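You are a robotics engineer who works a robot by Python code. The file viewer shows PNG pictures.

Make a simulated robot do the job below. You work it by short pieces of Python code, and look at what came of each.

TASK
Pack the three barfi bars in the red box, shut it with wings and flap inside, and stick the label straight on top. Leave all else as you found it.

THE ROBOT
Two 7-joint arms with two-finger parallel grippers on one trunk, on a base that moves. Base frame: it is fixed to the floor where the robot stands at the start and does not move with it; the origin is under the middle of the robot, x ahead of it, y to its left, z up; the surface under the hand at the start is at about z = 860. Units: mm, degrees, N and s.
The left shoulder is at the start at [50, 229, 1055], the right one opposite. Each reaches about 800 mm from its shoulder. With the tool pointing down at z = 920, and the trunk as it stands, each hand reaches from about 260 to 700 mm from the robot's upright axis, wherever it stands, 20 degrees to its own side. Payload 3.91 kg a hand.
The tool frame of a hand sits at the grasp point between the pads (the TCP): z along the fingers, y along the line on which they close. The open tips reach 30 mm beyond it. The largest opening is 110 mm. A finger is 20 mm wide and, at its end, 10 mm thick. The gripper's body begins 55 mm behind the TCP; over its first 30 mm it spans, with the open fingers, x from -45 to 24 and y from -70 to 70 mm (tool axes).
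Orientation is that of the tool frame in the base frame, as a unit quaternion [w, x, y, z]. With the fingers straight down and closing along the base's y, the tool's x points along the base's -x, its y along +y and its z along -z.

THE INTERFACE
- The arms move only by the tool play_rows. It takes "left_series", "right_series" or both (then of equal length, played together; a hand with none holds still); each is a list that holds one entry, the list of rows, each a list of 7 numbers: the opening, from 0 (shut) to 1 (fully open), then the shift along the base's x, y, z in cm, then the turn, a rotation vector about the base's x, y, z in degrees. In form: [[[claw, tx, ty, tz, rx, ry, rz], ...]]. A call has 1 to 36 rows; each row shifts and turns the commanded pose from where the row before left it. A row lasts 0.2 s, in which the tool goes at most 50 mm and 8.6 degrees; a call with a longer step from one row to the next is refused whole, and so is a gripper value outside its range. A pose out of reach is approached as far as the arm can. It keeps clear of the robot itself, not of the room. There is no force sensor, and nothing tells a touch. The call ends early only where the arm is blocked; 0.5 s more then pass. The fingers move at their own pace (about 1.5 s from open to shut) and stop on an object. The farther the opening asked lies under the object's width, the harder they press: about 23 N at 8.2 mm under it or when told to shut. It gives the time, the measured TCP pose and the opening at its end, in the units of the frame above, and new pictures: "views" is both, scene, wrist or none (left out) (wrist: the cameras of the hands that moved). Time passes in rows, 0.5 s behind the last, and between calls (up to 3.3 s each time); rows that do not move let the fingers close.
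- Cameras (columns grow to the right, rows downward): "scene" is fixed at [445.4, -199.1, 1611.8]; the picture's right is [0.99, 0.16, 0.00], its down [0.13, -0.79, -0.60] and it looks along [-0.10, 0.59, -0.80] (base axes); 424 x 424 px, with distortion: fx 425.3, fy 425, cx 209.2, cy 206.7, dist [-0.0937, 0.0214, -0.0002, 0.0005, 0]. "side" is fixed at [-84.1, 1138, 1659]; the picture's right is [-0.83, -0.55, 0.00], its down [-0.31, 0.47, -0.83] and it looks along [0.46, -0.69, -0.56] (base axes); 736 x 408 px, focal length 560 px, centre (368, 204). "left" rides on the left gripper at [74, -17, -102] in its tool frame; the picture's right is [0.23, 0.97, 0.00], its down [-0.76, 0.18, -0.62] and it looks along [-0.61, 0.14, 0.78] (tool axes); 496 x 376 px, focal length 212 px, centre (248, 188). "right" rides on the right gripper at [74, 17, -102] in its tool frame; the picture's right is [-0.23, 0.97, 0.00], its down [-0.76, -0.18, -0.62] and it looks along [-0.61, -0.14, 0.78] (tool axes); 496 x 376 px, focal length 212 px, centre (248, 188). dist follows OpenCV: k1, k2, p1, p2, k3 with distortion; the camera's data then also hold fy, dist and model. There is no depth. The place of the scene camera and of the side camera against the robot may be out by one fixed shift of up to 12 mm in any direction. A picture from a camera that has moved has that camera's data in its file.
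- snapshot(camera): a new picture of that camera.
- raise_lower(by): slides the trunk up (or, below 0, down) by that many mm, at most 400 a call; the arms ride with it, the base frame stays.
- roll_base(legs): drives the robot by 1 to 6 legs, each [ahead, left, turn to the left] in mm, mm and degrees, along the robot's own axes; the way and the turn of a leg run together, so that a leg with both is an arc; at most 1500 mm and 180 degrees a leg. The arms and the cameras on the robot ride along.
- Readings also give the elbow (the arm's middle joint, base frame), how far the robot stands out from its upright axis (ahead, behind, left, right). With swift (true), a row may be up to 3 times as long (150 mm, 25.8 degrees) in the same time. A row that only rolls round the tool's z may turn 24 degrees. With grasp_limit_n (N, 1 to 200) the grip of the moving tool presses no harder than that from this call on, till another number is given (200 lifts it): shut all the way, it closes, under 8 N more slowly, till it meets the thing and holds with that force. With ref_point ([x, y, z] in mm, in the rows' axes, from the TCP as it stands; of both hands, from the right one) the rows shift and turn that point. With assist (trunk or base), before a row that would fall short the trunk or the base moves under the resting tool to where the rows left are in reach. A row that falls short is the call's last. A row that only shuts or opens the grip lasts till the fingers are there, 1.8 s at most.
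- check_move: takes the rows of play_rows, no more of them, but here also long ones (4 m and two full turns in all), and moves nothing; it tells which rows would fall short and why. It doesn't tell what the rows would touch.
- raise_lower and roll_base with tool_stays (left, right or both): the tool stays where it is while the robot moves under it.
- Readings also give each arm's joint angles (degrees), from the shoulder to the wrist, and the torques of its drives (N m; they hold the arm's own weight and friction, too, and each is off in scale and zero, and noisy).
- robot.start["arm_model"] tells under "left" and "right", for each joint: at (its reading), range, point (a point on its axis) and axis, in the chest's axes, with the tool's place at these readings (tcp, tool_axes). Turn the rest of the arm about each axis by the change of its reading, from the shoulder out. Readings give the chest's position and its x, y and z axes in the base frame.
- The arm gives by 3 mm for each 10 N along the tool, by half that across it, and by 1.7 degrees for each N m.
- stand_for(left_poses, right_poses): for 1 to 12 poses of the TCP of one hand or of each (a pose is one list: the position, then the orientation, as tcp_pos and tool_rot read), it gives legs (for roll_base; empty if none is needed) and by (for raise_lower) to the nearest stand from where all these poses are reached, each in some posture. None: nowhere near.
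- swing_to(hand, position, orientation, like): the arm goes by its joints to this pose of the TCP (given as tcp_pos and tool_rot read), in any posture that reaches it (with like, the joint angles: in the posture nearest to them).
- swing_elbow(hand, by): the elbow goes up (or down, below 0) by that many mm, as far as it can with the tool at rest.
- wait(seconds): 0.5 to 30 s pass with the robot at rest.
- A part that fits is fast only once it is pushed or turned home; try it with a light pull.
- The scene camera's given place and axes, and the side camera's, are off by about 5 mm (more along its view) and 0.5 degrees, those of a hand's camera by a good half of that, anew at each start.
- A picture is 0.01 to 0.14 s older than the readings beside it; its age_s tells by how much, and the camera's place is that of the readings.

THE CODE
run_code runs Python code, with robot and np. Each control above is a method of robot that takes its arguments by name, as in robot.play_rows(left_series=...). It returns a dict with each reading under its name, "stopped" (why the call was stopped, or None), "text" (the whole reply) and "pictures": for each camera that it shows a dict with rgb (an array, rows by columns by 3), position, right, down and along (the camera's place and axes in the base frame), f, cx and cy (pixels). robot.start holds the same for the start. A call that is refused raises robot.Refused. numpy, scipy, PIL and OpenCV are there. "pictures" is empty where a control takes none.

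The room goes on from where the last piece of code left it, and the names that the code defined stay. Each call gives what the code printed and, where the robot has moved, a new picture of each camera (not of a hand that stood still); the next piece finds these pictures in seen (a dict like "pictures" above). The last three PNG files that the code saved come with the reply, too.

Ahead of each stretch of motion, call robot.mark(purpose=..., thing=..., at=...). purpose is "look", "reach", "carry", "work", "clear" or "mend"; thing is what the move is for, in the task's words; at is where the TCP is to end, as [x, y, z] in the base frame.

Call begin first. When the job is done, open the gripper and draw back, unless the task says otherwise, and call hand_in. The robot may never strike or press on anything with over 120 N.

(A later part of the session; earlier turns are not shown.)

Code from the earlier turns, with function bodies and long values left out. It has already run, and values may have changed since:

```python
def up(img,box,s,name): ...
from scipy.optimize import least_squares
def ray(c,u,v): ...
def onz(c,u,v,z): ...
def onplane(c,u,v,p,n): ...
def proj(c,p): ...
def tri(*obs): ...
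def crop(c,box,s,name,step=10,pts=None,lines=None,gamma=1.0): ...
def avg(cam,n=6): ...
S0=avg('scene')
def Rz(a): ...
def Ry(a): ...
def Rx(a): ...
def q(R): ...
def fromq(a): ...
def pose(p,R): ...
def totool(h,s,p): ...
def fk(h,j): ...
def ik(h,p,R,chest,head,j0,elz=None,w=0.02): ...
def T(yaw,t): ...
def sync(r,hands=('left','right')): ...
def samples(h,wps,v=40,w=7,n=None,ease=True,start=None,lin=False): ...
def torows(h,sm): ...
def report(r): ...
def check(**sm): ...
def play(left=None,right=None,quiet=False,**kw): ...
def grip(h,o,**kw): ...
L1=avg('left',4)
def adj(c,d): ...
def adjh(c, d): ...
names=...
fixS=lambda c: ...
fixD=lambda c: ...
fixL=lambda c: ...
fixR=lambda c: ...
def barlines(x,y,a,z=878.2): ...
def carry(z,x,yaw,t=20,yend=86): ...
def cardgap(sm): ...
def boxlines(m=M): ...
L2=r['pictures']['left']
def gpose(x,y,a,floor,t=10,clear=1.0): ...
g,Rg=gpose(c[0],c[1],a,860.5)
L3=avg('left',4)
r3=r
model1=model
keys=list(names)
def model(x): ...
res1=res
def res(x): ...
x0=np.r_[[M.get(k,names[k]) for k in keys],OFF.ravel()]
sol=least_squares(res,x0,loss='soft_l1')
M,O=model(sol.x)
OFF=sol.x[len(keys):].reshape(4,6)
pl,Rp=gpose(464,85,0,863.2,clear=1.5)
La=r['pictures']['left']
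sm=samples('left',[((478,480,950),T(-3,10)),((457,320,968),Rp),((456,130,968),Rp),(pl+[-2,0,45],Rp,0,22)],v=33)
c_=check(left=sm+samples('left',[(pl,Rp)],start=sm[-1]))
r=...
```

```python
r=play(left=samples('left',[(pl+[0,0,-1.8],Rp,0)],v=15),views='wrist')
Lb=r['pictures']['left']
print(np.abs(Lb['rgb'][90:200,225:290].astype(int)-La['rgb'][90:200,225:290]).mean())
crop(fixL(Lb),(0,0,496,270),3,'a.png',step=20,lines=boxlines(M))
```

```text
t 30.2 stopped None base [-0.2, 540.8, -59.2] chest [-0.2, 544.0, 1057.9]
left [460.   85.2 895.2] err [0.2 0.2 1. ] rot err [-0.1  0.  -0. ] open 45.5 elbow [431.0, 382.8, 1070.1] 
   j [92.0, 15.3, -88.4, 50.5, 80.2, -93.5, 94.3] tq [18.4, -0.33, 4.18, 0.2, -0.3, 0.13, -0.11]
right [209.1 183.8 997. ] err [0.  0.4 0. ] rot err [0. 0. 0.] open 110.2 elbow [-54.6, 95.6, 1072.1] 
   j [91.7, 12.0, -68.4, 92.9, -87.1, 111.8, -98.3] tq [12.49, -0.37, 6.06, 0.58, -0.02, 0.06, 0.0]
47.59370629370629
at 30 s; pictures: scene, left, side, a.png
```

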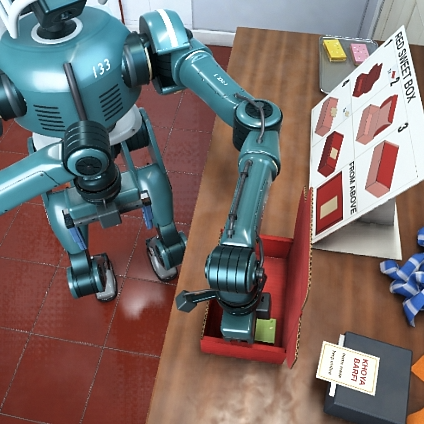

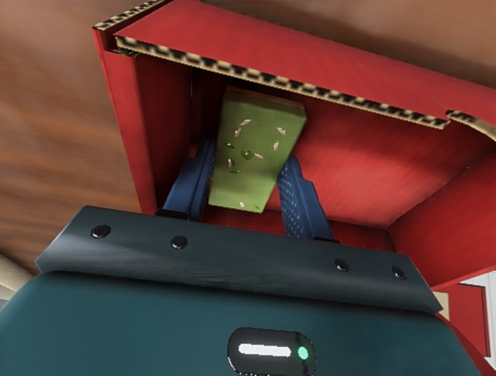

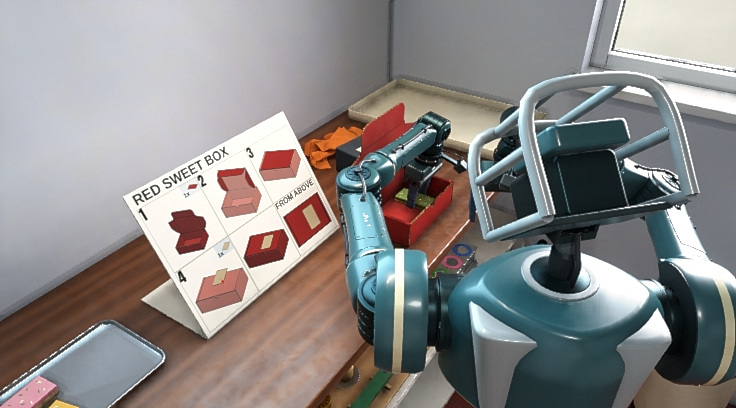

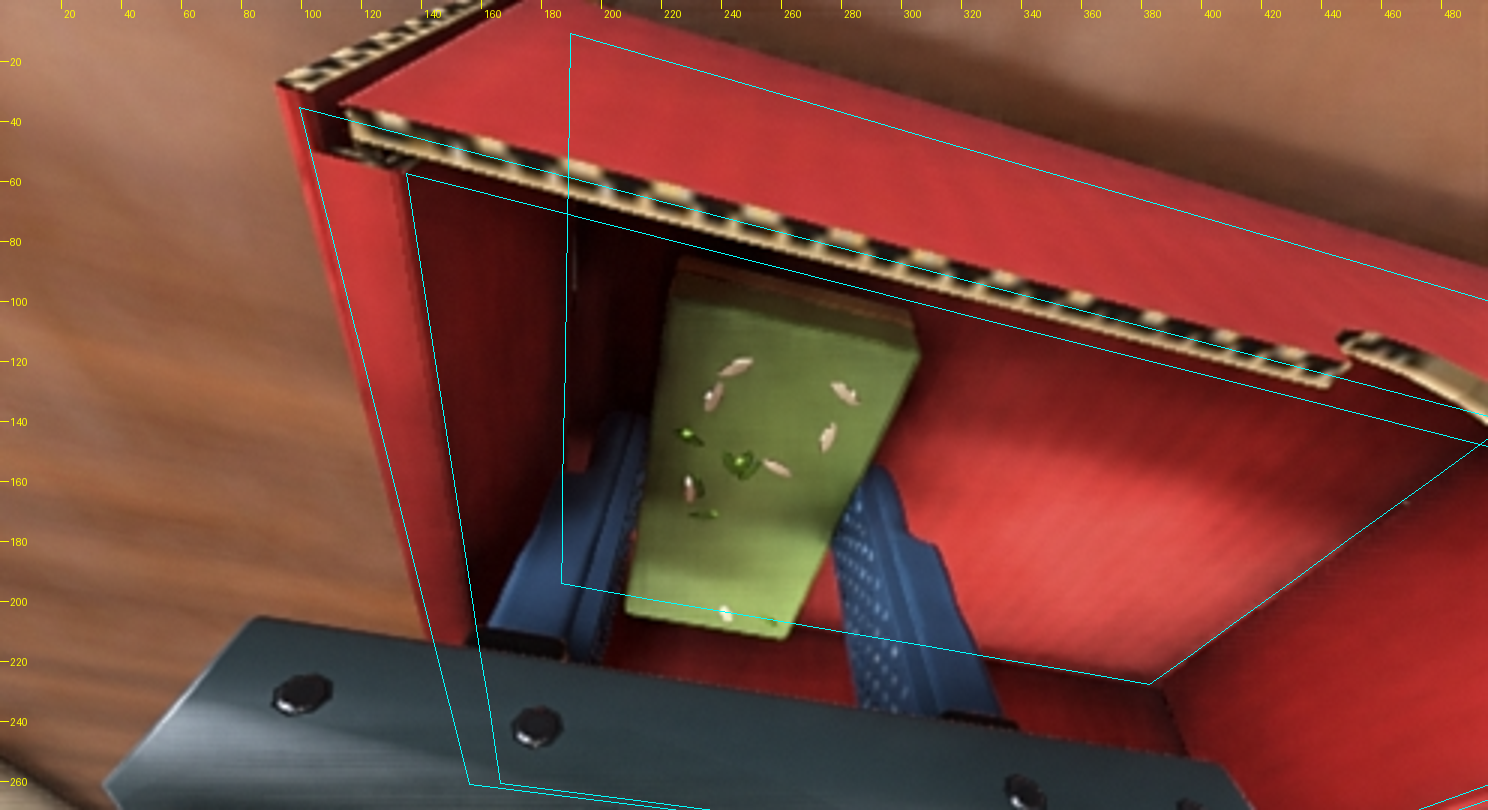

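```python
robot.mark(purpose='clear',thing='green barfi bar',at=[456,95,968])
r=grip('left',51,views='none')
s=fixS(S0); l=fixL(L1)
for z in (864,875): print(z,[onz(s,*p,z) for p in [(318.8,40),(318.8,60),(319.5,85),(345,36)]],[onz(l,*p,z) for p in [(440,3),(465,15),(470,62),(420,108),(290,155)]])
crop(l,(100,0,496,200),3.5,'a.png',step=20,lines=barlines(M['yx'],M['yy'],M['ya'],878.9)+barlines(M['px'],M['py'],M['pa'],878.9)+[[(x,780,875),(x,1050,875)] for x in (560,570,580)])
g,Rg=gpose(M['yx'],M['yy'],M['ya'],863.8)
wp=[(pl+[-2,2,50],Rp,51,25),((456,150,970),Rp,51),((458,330,970),T(5,10),56),((505,540,958),T(25,10)),((530,740,955),T(65,10)),((605,915,955),T(98,10)),(g+[1,-8,45],Rg,56,30)]
sm=samples('left',wp,v=46); print(len(sm),cardgap(sm)); check(left=sm+samples('left',[(g,Rg)],start=sm[-1]))
```

```text
t 31.2 stopped None base [-0.2, 540.8, -59.2] chest [-0.1, 543.9, 1057.8]
left [460.6  84.5 895.9] err [ 0.8 -0.5  1.7] rot err [-0.1  0.1 -0. ] open 51.4 elbow [432.3, 386.4, 1066.8] 
   j [91.9, 15.4, -88.4, 50.5, 80.1, -93.4, 94.2] tq [18.29, -0.44, 4.12, -0.72, -0.28, 0.13, -0.09]
right [209.2 183.8 997.1] err [0.1 0.4 0.1] rot err [0. 0. 0.] open 110.2 elbow [-54.6, 95.6, 1072.1] 
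   j [91.7, 12.0, -68.4, 92.9, -87.1, 111.8, -98.3] tq [12.13, -0.63, 6.03, 1.01, -0.02, 0.05, -0.01]
864 [array([ 581. , 1028.6,  864. ]), array([581.4, 921.7, 864. ]), array([583.9, 803.2, 864. ]), array([ 663.2, 1067.4,  864. ])] [array([579.3, 991.7, 864. ]), array([ 579.9, 1015.7,  864. ]), array([ 604.1, 1054.7,  864. ]), array([ 653.4, 1056.5,  864. ]), array([768.8, 957.5, 864. ])]
875 [array([ 579. , 1010.5,  875. ]), array([579.4, 905.2, 875. ]), array([581.8, 788.5, 875. ]), array([ 660. , 1048.8,  875. ])] [array([577.8, 984.5, 875. ]), array([ 578.4, 1007.2,  875. ]), array([ 601.3, 1044.1,  875. ]), array([ 648. , 1045.8,  875. ]), array([757.3, 952.1, 875. ])]
27 25.520029064242863
every row is in reach
at 31 s; pictures: scene, left, side, a.png
```

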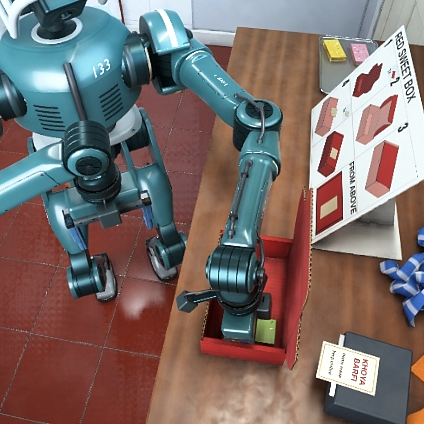

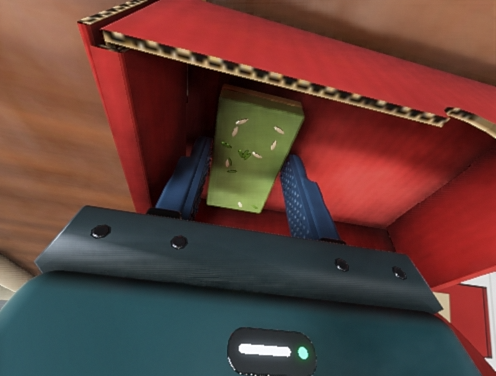

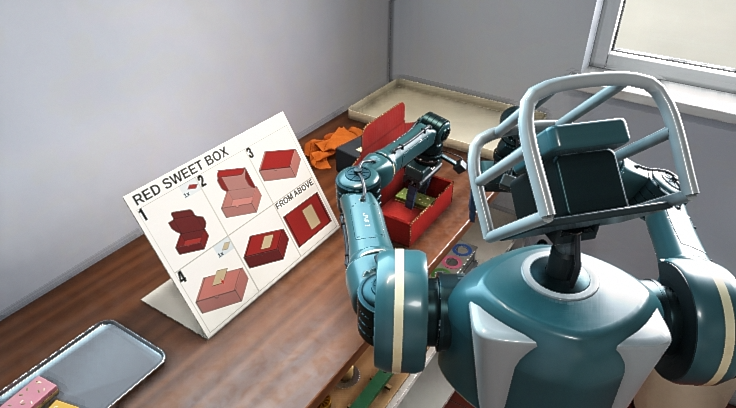

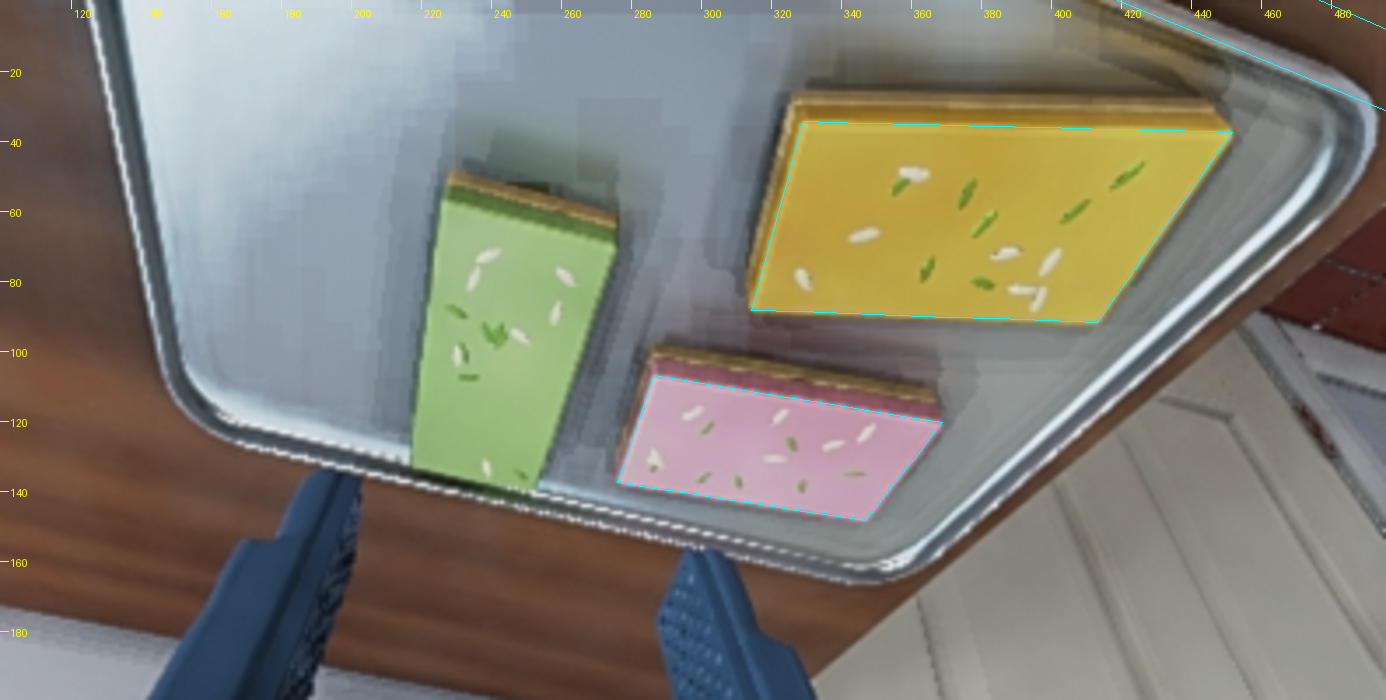

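```python
Lc=avg('left',3); S3=fixS(avg('scene',4)); D3=fixD(avg('side',4))
crop(fixL(Lc),(0,0,496,270),3,'a.png',step=20,lines=boxlines(M),gamma=.7)
crop(S3,(190,220,330,380),7,'b.png',gamma=.8,lines=boxlines(M)[:1])
crop(D3,(350,130,470,260),8,'c.png',gamma=.8,lines=boxlines(M)[:1])
```

```text
at 31 s; pictures: a.png, b.png, c.png
```

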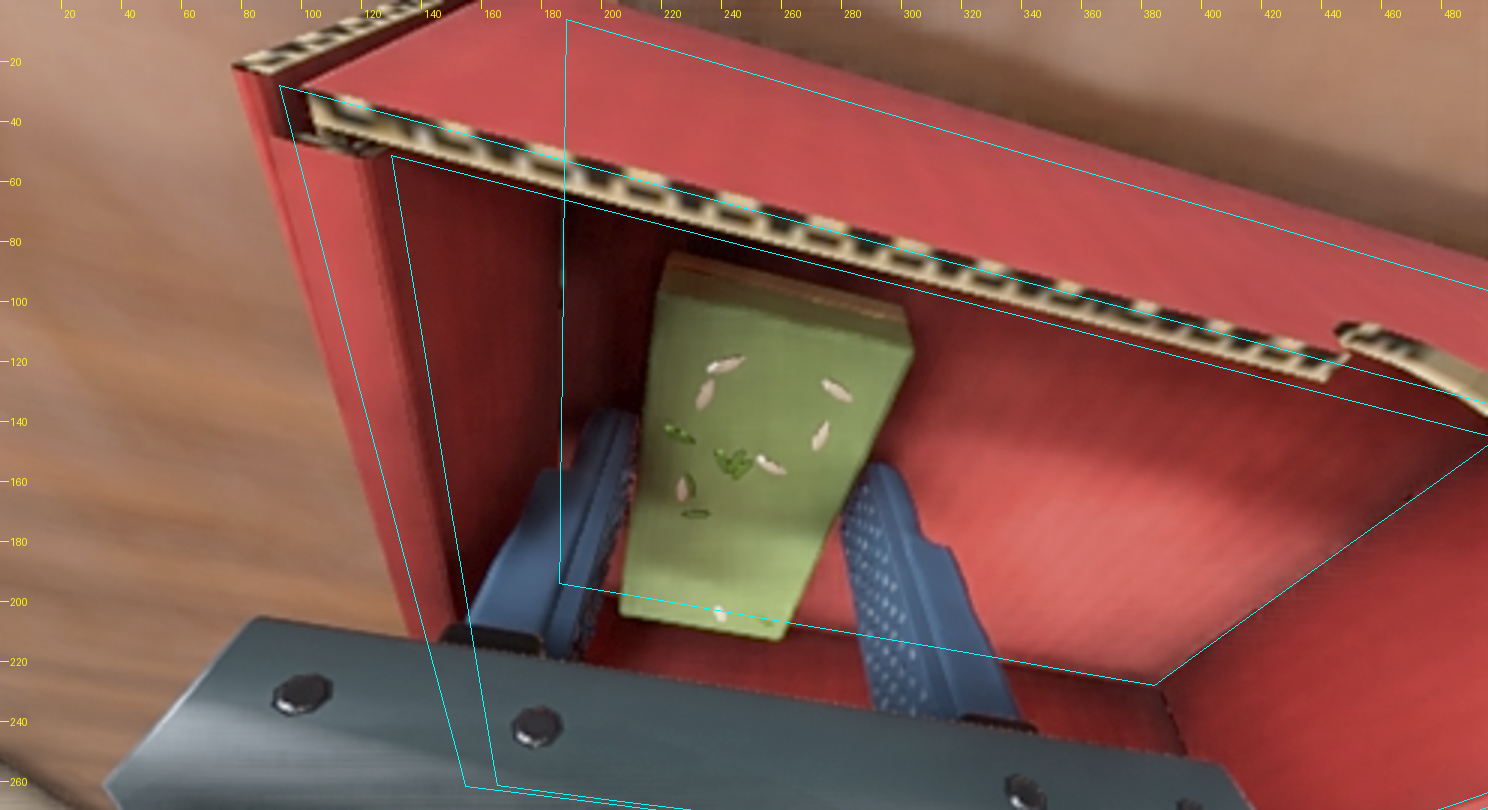

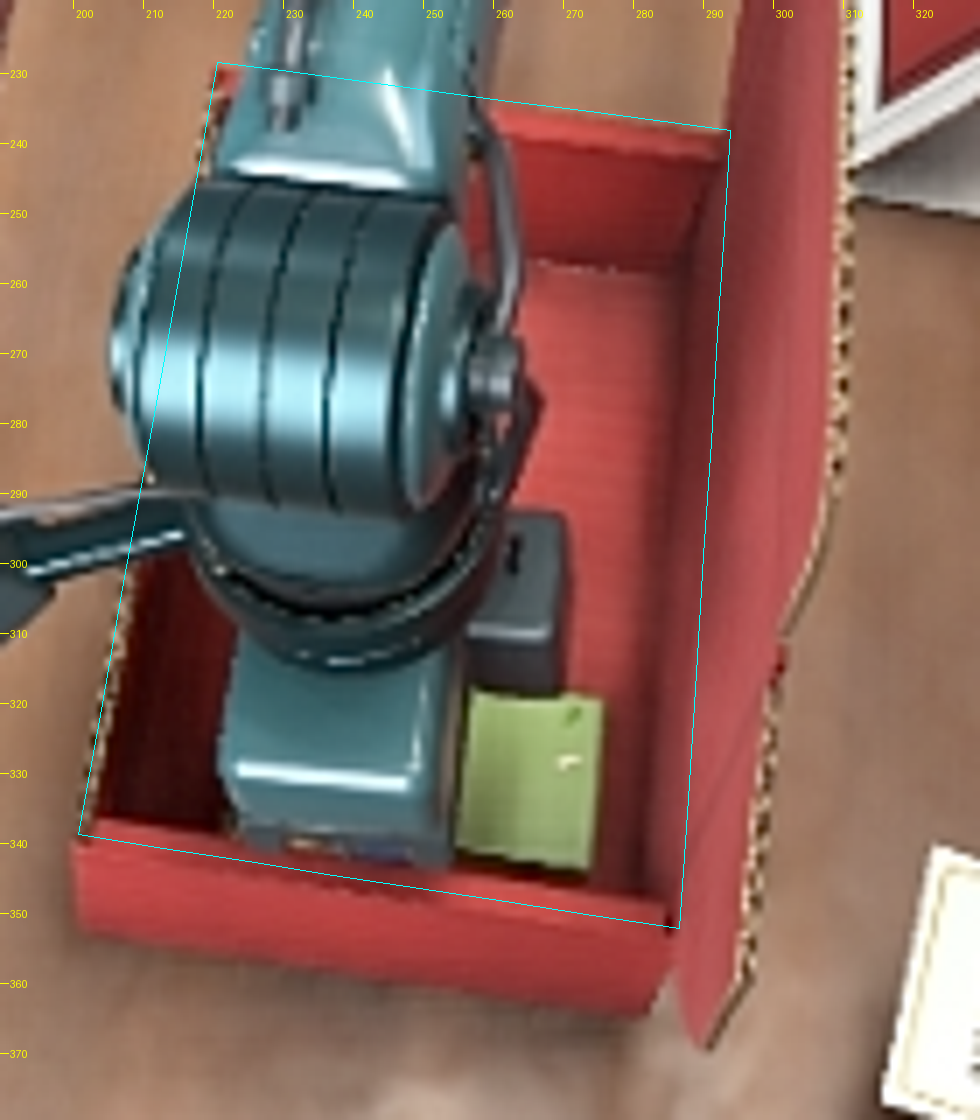

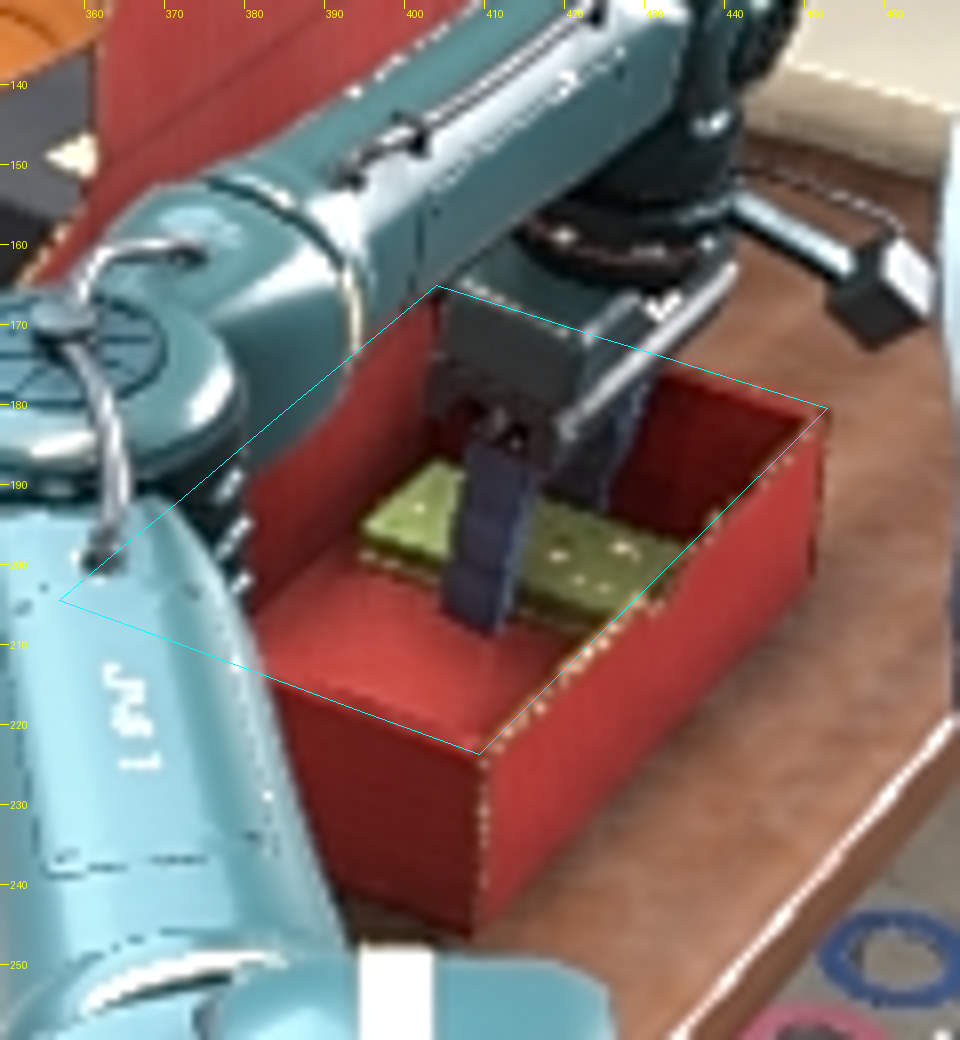

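```python
wp=[(pl+[-1,1.5,20],Rp,51,20),(pl+[-2,3,52],Rp,51,30),((456,150,970),Rp,51),((458,330,970),T(5,10),55),((500,540,958),T(25,10)),((525,740,955),T(65,10)),((605,915,952),T(98,10)),(g+[2,-5,36],Rg,55,30)]
sm=samples('left',wp,v=46); print(len(sm),cardgap(sm))
play(left=sm[:3],quiet=True,views='none') if False else None
robot.mark(purpose='reach',thing='yellow barfi bar',at=g.tolist())
r=play(left=sm,views='wrist')
L4=fixL(r['pictures']['left'])
crop(L4,(100,0,420,260),4,'a.png',step=20,lines=barlines(M['yx'],M['yy'],M['ya'],878.9)+barlines(M['px'],M['py'],M['pa'],878.9)+[[(x,900,864),(x,1030,864)] for x in (580,586)])
```

```text
26 31.953297761945805
t 36.8 stopped None base [-0.2, 540.8, -59.2] chest [1.1, 542.7, 1053.7]
left [627.4 961.6 932. ] err [ 0.4 -0.5 -0.1] rot err [ 0.1  0.  -0. ] open 55.2 elbow [337.5, 903.3, 1097.7] 
   j [78.3, 132.4, -80.0, 70.4, 87.1, -96.2, 102.5] tq [-6.24, 3.16, 4.62, -0.87, -0.34, 0.25, -0.09]
right [209.2 183.8 997. ] err [0.1 0.4 0. ] rot err [0. 0. 0.] open 110.2 elbow [-59.5, 96.1, 1074.1] 
   j [92.5, 12.2, -68.9, 92.7, -86.3, 111.5, -98.3] tq [12.31, -0.47, 6.05, 0.7, -0.08, 0.06, 0.05]
at 37 s; pictures: scene, left, side, a.png
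```

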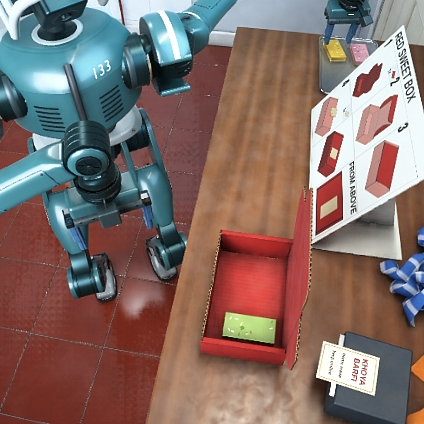

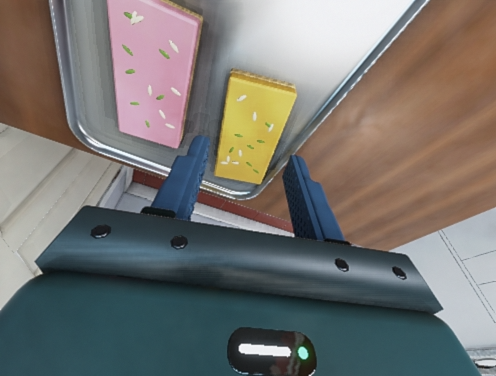

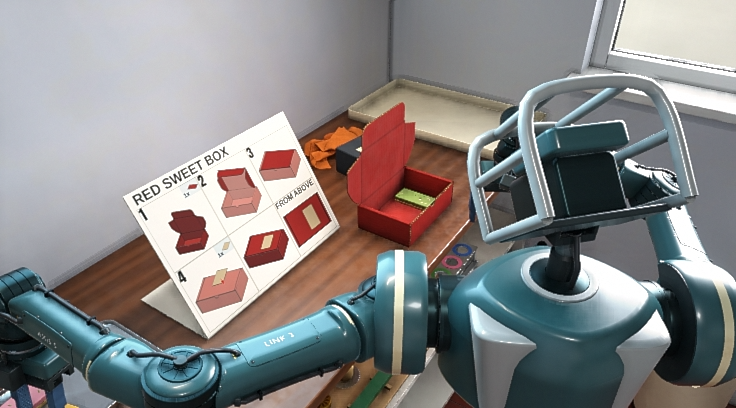

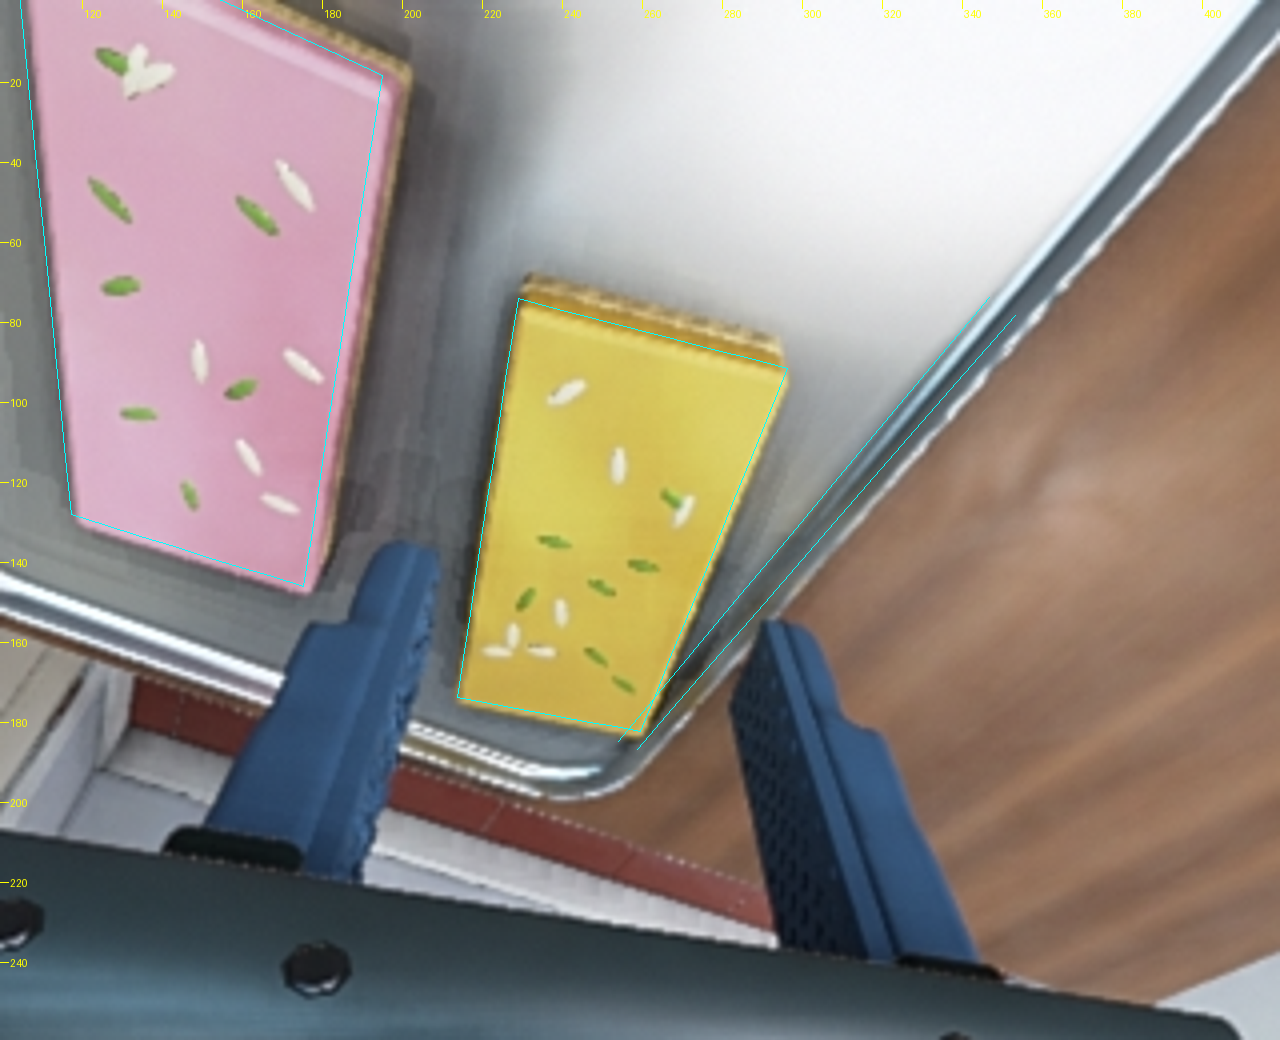

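```python
g=g+[0.8,1.5,-0.8]
r=play(left=samples('left',[(g,Rg,55)],v=15),views='wrist')
crop(fixL(r['pictures']['left']),(100,30,400,260),4,'a.png',step=20,lines=barlines(M['yx'],M['yy'],M['ya'],878.9))
r=grip('left',0,views='none')
```

```text
t 38.0 stopped None base [-0.2, 540.8, -59.2] chest [1.0, 542.7, 1053.7]
left [626.7 968.9 896.1] err [0.9 0.3 0.8] rot err [ 0.1  0.  -0.1] open 55.2 elbow [337.9, 903.2, 1084.5] 
   j [81.8, 132.2, -86.4, 70.1, 86.0, -91.7, 102.2] tq [-5.33, 1.65, 5.06, -0.69, -0.26, 0.17, -0.22]
right [209.2 183.8 997.1] err [0.1 0.4 0.1] rot err [0. 0. 0.] open 110.2 elbow [-59.5, 96.1, 1074.1] 
   j [92.5, 12.1, -68.9, 92.7, -86.3, 111.5, -98.3] tq [12.07, -0.25, 6.18, 0.79, -0.04, 0.09, 0.04]
t 39.1 stopped None base [-0.2, 540.8, -59.2] chest [1.0, 542.7, 1053.7]
left [626.8 968.9 896.1] err [1.  0.3 0.8] rot err [ 0.1  0.  -0.1] open 45.5 elbow [337.9, 903.2, 1084.5] 
   j [81.8, 132.2, -86.4, 70.1, 86.0, -91.7, 102.2] tq [-5.72, 1.55, 5.17, -0.64, -0.23, 0.11, -0.13]
right [209.2 183.8 997.1] err [0.1 0.4 0.1] rot err [0. 0. 0.] open 110.2 elbow [-57.5, 94.7, 1075.9] 
   j [92.5, 12.1, -68.9, 92.7, -86.3, 111.5, -98.3] tq [12.46, -0.4, 6.11, 0.46, 0.02, 0.04, -0.02]
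at 39 s; pictures: scene, left, side, a.png
```

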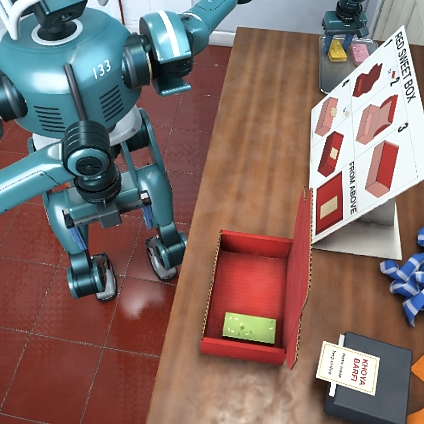

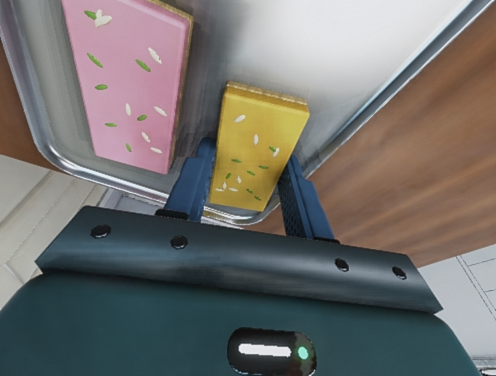

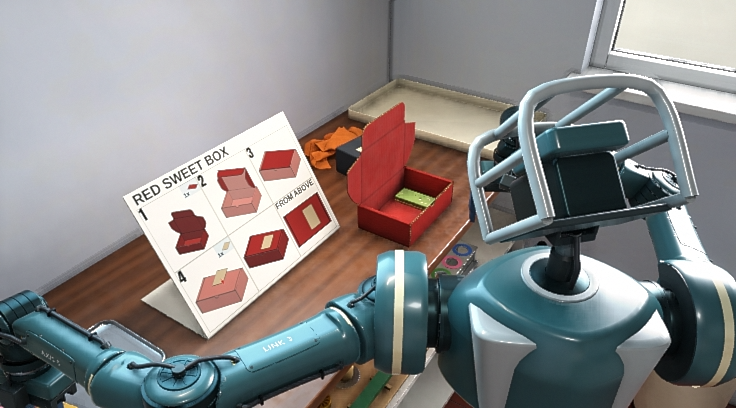

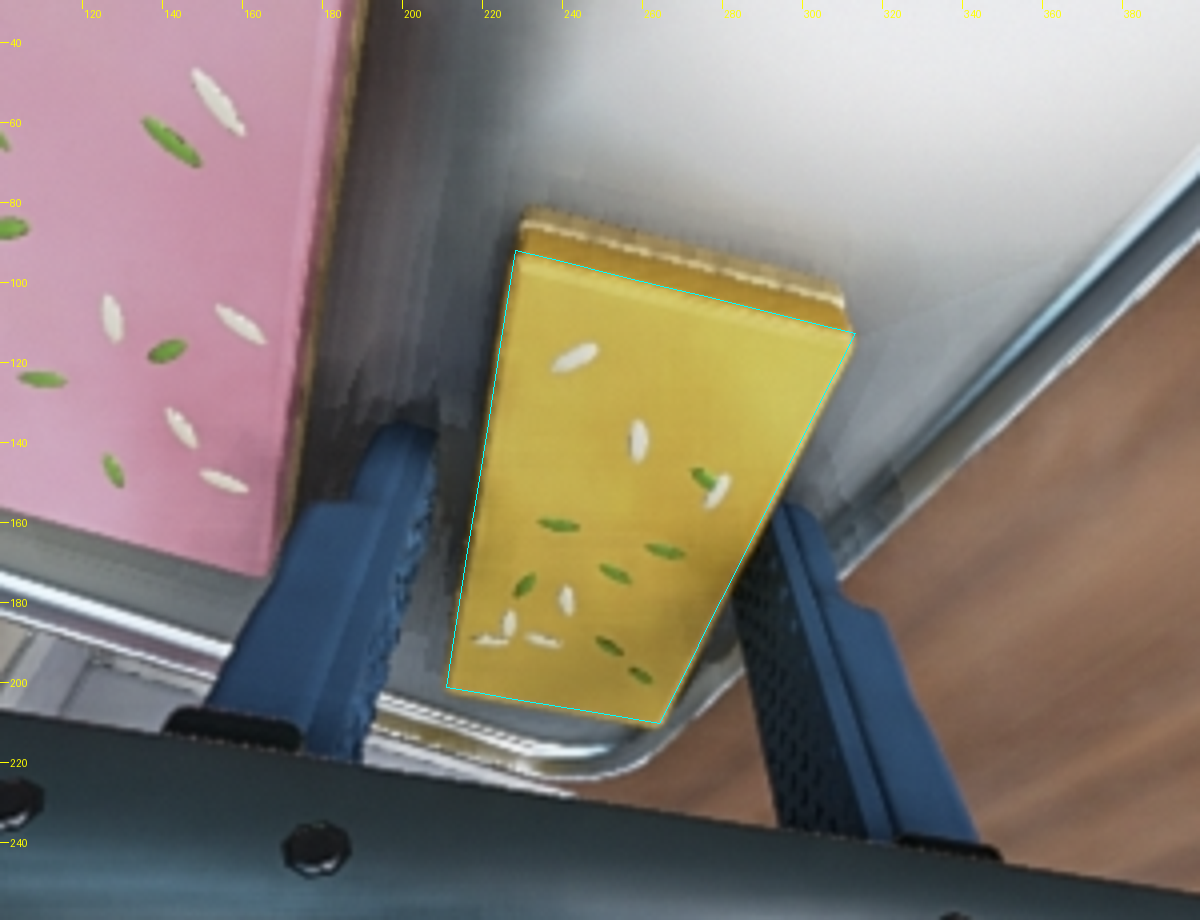

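```python
pl,Rp=gpose(465,141,0,863.2,clear=0.3)
robot.mark(purpose='carry',thing='yellow barfi bar',at=pl.tolist())
wp=[(g+[-2,-8,38],Rg,0,20),((600,905,948),T(96,10)),((522,740,950),T(62,10)),((498,540,955),T(22,10)),((458,330,968),T(3,10)),((456,190,968),Rp),(pl+[-2,0,42],Rp,0,22)]
sm=samples('left',wp,v=34,w=6); print(len(sm),cardgap(sm)); c_=check(left=sm)
if 'every row' in c_['text']: r=play(left=sm,views='wrist')
M['by']=140.4
crop(fixL(r['pictures']['left']),(0,0,496,270),3,'a.png',step=20,lines=boxlines(M)+barlines(465,83.3,0,878.3))
```

```text
31 32.03397522647708
every row is in reach
t 45.8 stopped None base [-0.2, 540.9, -59.2] chest [1.1, 542.6, 1054.1]
left [459.  142.2 938.3] err [0.2 1.2 1.5] rot err [-0.   0.   0.2] open 45.5 elbow [476.2, 434.5, 1085.2] 
   j [95.6, 27.4, -86.2, 70.7, 82.7, -100.0, 102.0] tq [17.41, 0.22, 5.39, -0.49, -0.31, 0.08, -0.07]
right [209.3 183.8 997. ] err [0.2 0.4 0. ] rot err [0. 0. 0.] open 110.2 elbow [-55.3, 97.7, 1077.2] 
   j [92.4, 12.1, -68.8, 92.7, -86.5, 111.5, -98.3] tq [12.03, 0.11, 6.34, 0.56, -0.05, 0.05, -0.03]
at 46 s; pictures: scene, left, side, a.png
```

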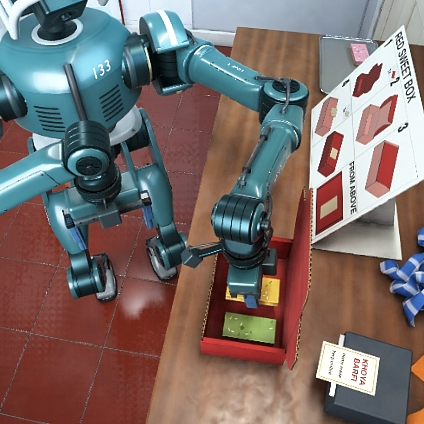

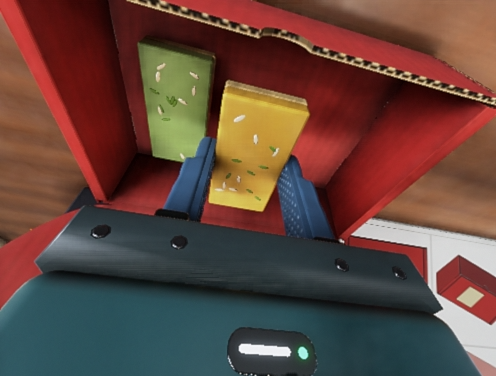

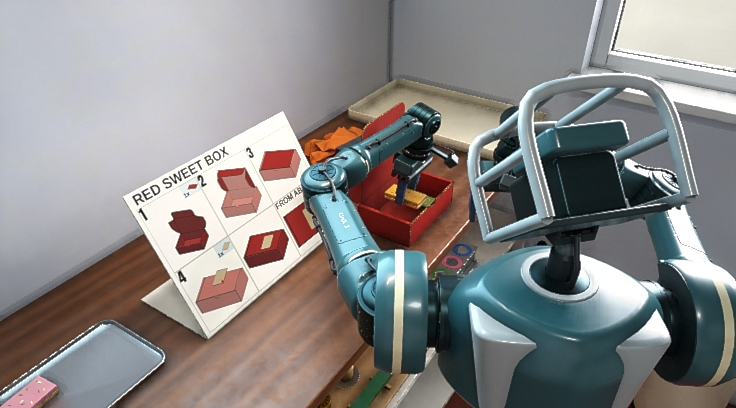

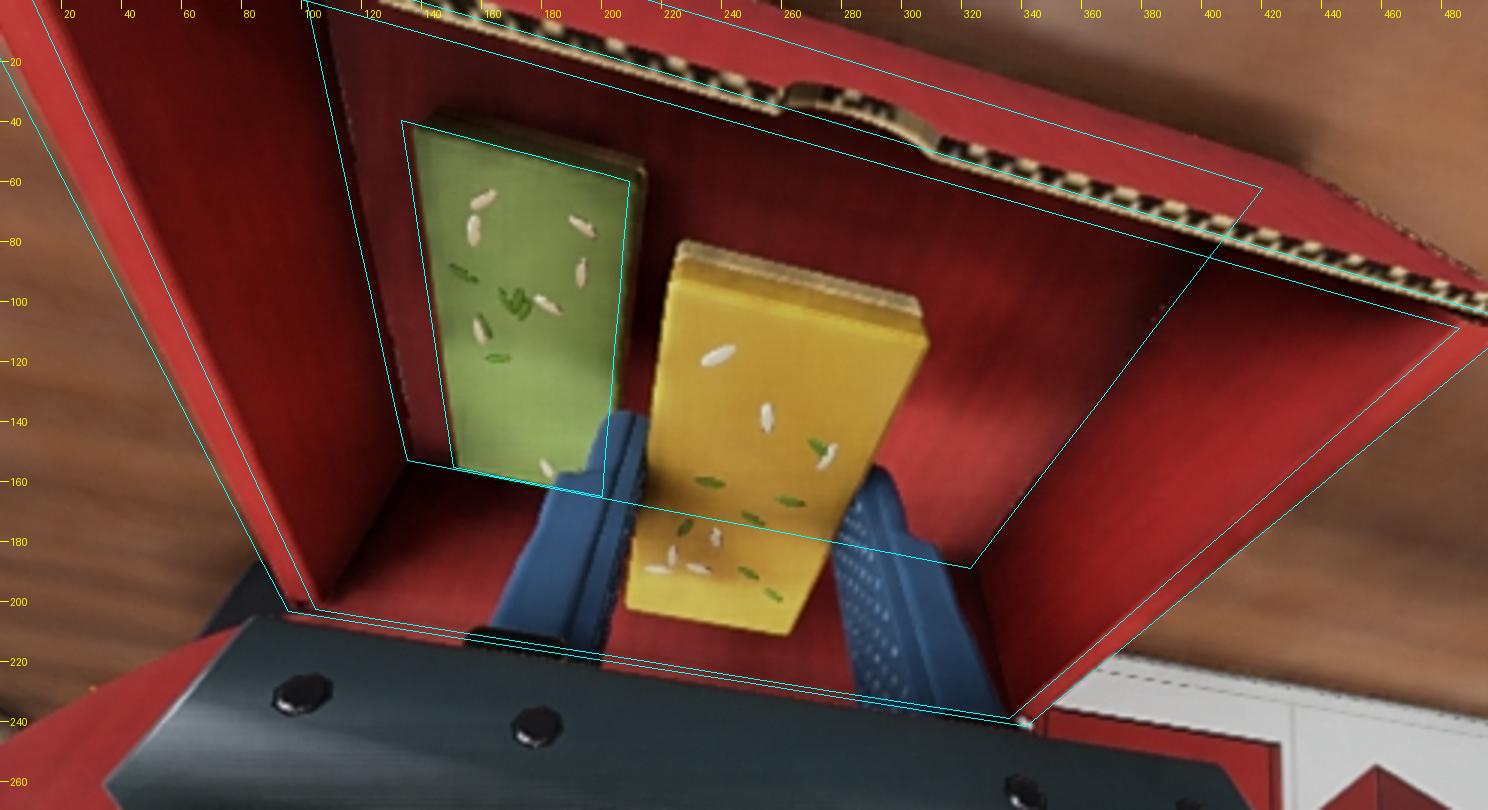

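```python
pl=pl+[0,1.2,0]
r=play(left=samples('left',[(pl+[0,0.6,12],Rp,0),(pl,Rp,0,10)],v=16),views='none')
robot.mark(purpose='clear',thing='yellow barfi bar',at=[456,190,968])
r=grip('left',50,views='wrist')
crop(fixL(r['pictures']['left']),(0,0,496,270),3,'a.png',step=20,lines=boxlines(M)+barlines(465,85,0,878.3))
g,Rg=gpose(M['px']-1,M['py']+1,M['pa'],863.8,clear=0.3)
wp=[(pl+[-1,0,22],Rp,50,22),(pl+[-2,3,55],Rp,50,33),((456,205,970),Rp,50),((460,330,968),T(5,10),57),((500,540,958),T(25,10)),((530,750,955),T(62,10)),((660,915,948),T(92,10)),(g+[0,-5,34],Rg,57,30),(g,Rg,57,15)]
sm=samples('left',wp,v=46); print(len(sm),cardgap(sm)); c_=check(left=sm)
```

```text
t 47.2 stopped None base [-0.2, 540.8, -59.2] chest [1.0, 542.7, 1054.1]
left [461.6 141.7 895.9] err [ 0.8 -0.5  1.1] rot err [-0.   0.   0.2] open 45.5 elbow [475.9, 440.8, 1061.8] 
   j [91.3, 28.3, -87.0, 72.0, 80.1, -96.1, 102.8] tq [17.26, -0.05, 5.32, -0.12, -0.27, 0.08, -0.07]
right [209.2 183.8 997. ] err [0.1 0.4 0. ] rot err [0. 0. 0.] open 110.2 elbow [-55.3, 97.7, 1077.2] 
   j [92.4, 12.1, -68.8, 92.7, -86.5, 111.5, -98.3] tq [12.4, -0.4, 5.69, 0.77, 0.0, 0.05, 0.01]
t 47.7 stopped None base [-0.2, 540.8, -59.2] chest [1.0, 542.6, 1054.1]
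left [460.8 142.1 894.9] err [-0.  -0.1  0.1] rot err [0.1 0.  0.2] open 50.3 elbow [475.9, 440.8, 1061.8] 
   j [91.4, 28.3, -86.9, 72.0, 80.1, -96.3, 102.7] tq [16.95, -0.78, 5.21, -0.26, -0.15, 0.09, -0.12]
right [209.2 183.8 997. ] err [0.1 0.4 0. ] rot err [0. 0. 0.] open 110.2 elbow [-55.3, 97.7, 1077.2] 
   j [92.3, 12.1, -68.8, 92.7, -86.5, 111.5, -98.3] tq [12.49, -0.63, 6.06, 0.65, -0.03, 0.0, -0.01]
28 29.86680142343539
every row is in reach
at 48 s; pictures: scene, left, side, a.png
```

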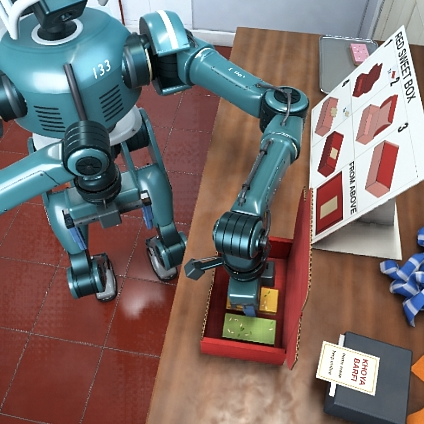

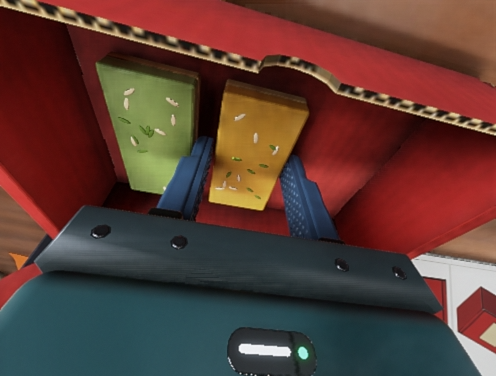

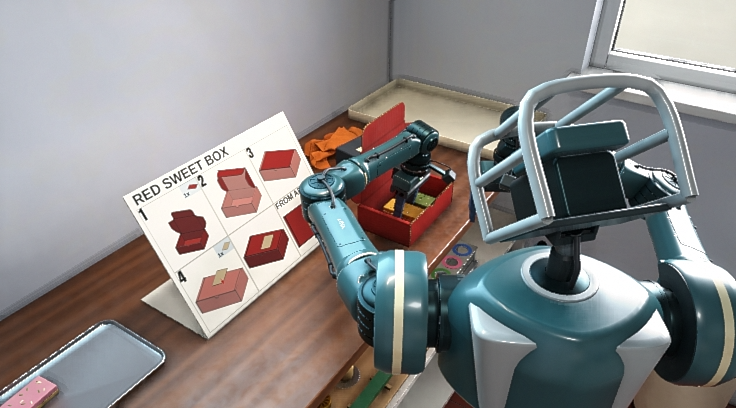

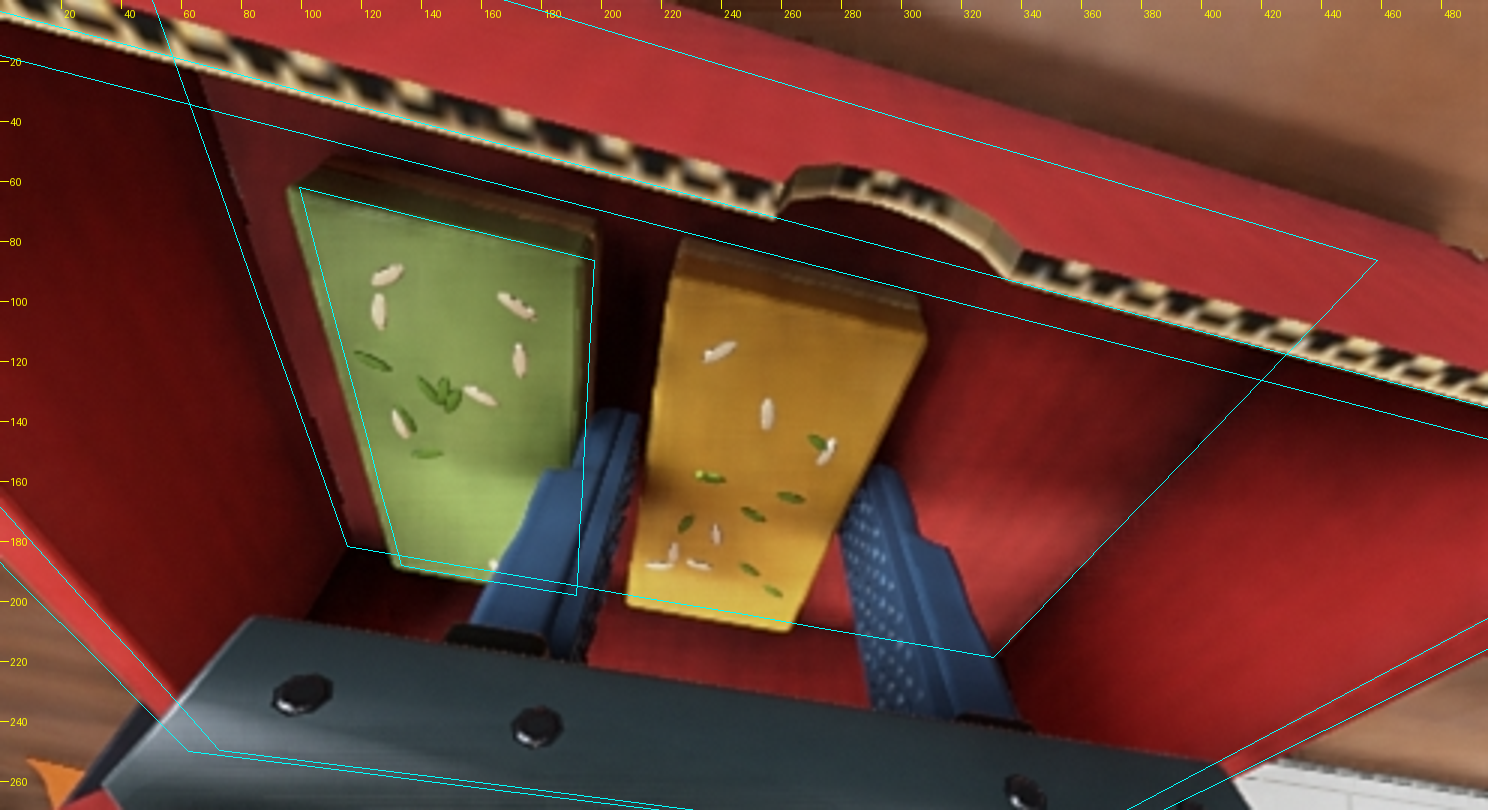

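```python
robot.mark(purpose='reach',thing='pink barfi bar',at=g.tolist())
r=play(left=sm,views='wrist')
crop(fixL(r['pictures']['left']),(100,30,400,260),4,'a.png',step=20,lines=barlines(M['px'],M['py'],M['pa'],878.9))
```

```text
t 53.7 stopped None base [-0.2, 540.8, -59.2] chest [1.0, 543.9, 1054.0]
left [700.5 959.7 895.6] err [-0.4 -0.9  0.2] rot err [-0.   0.2 -0.1] open 57.4 elbow [411.4, 860.1, 1079.2] 
   j [78.0, 116.6, -84.1, 48.0, 87.1, -89.7, 88.0] tq [-3.25, 3.65, 4.09, -1.12, -0.25, 0.16, -0.16]
right [209.2 183.8 997.1] err [0.1 0.4 0.1] rot err [0. 0. 0.] open 110.2 elbow [-55.3, 97.7, 1077.2] 
   j [92.5, 12.1, -68.8, 92.6, -86.3, 111.5, -98.3] tq [12.51, -0.96, 6.15, 0.85, 0.0, 0.06, 0.01]
at 54 s; pictures: scene, left, side, a.png
```

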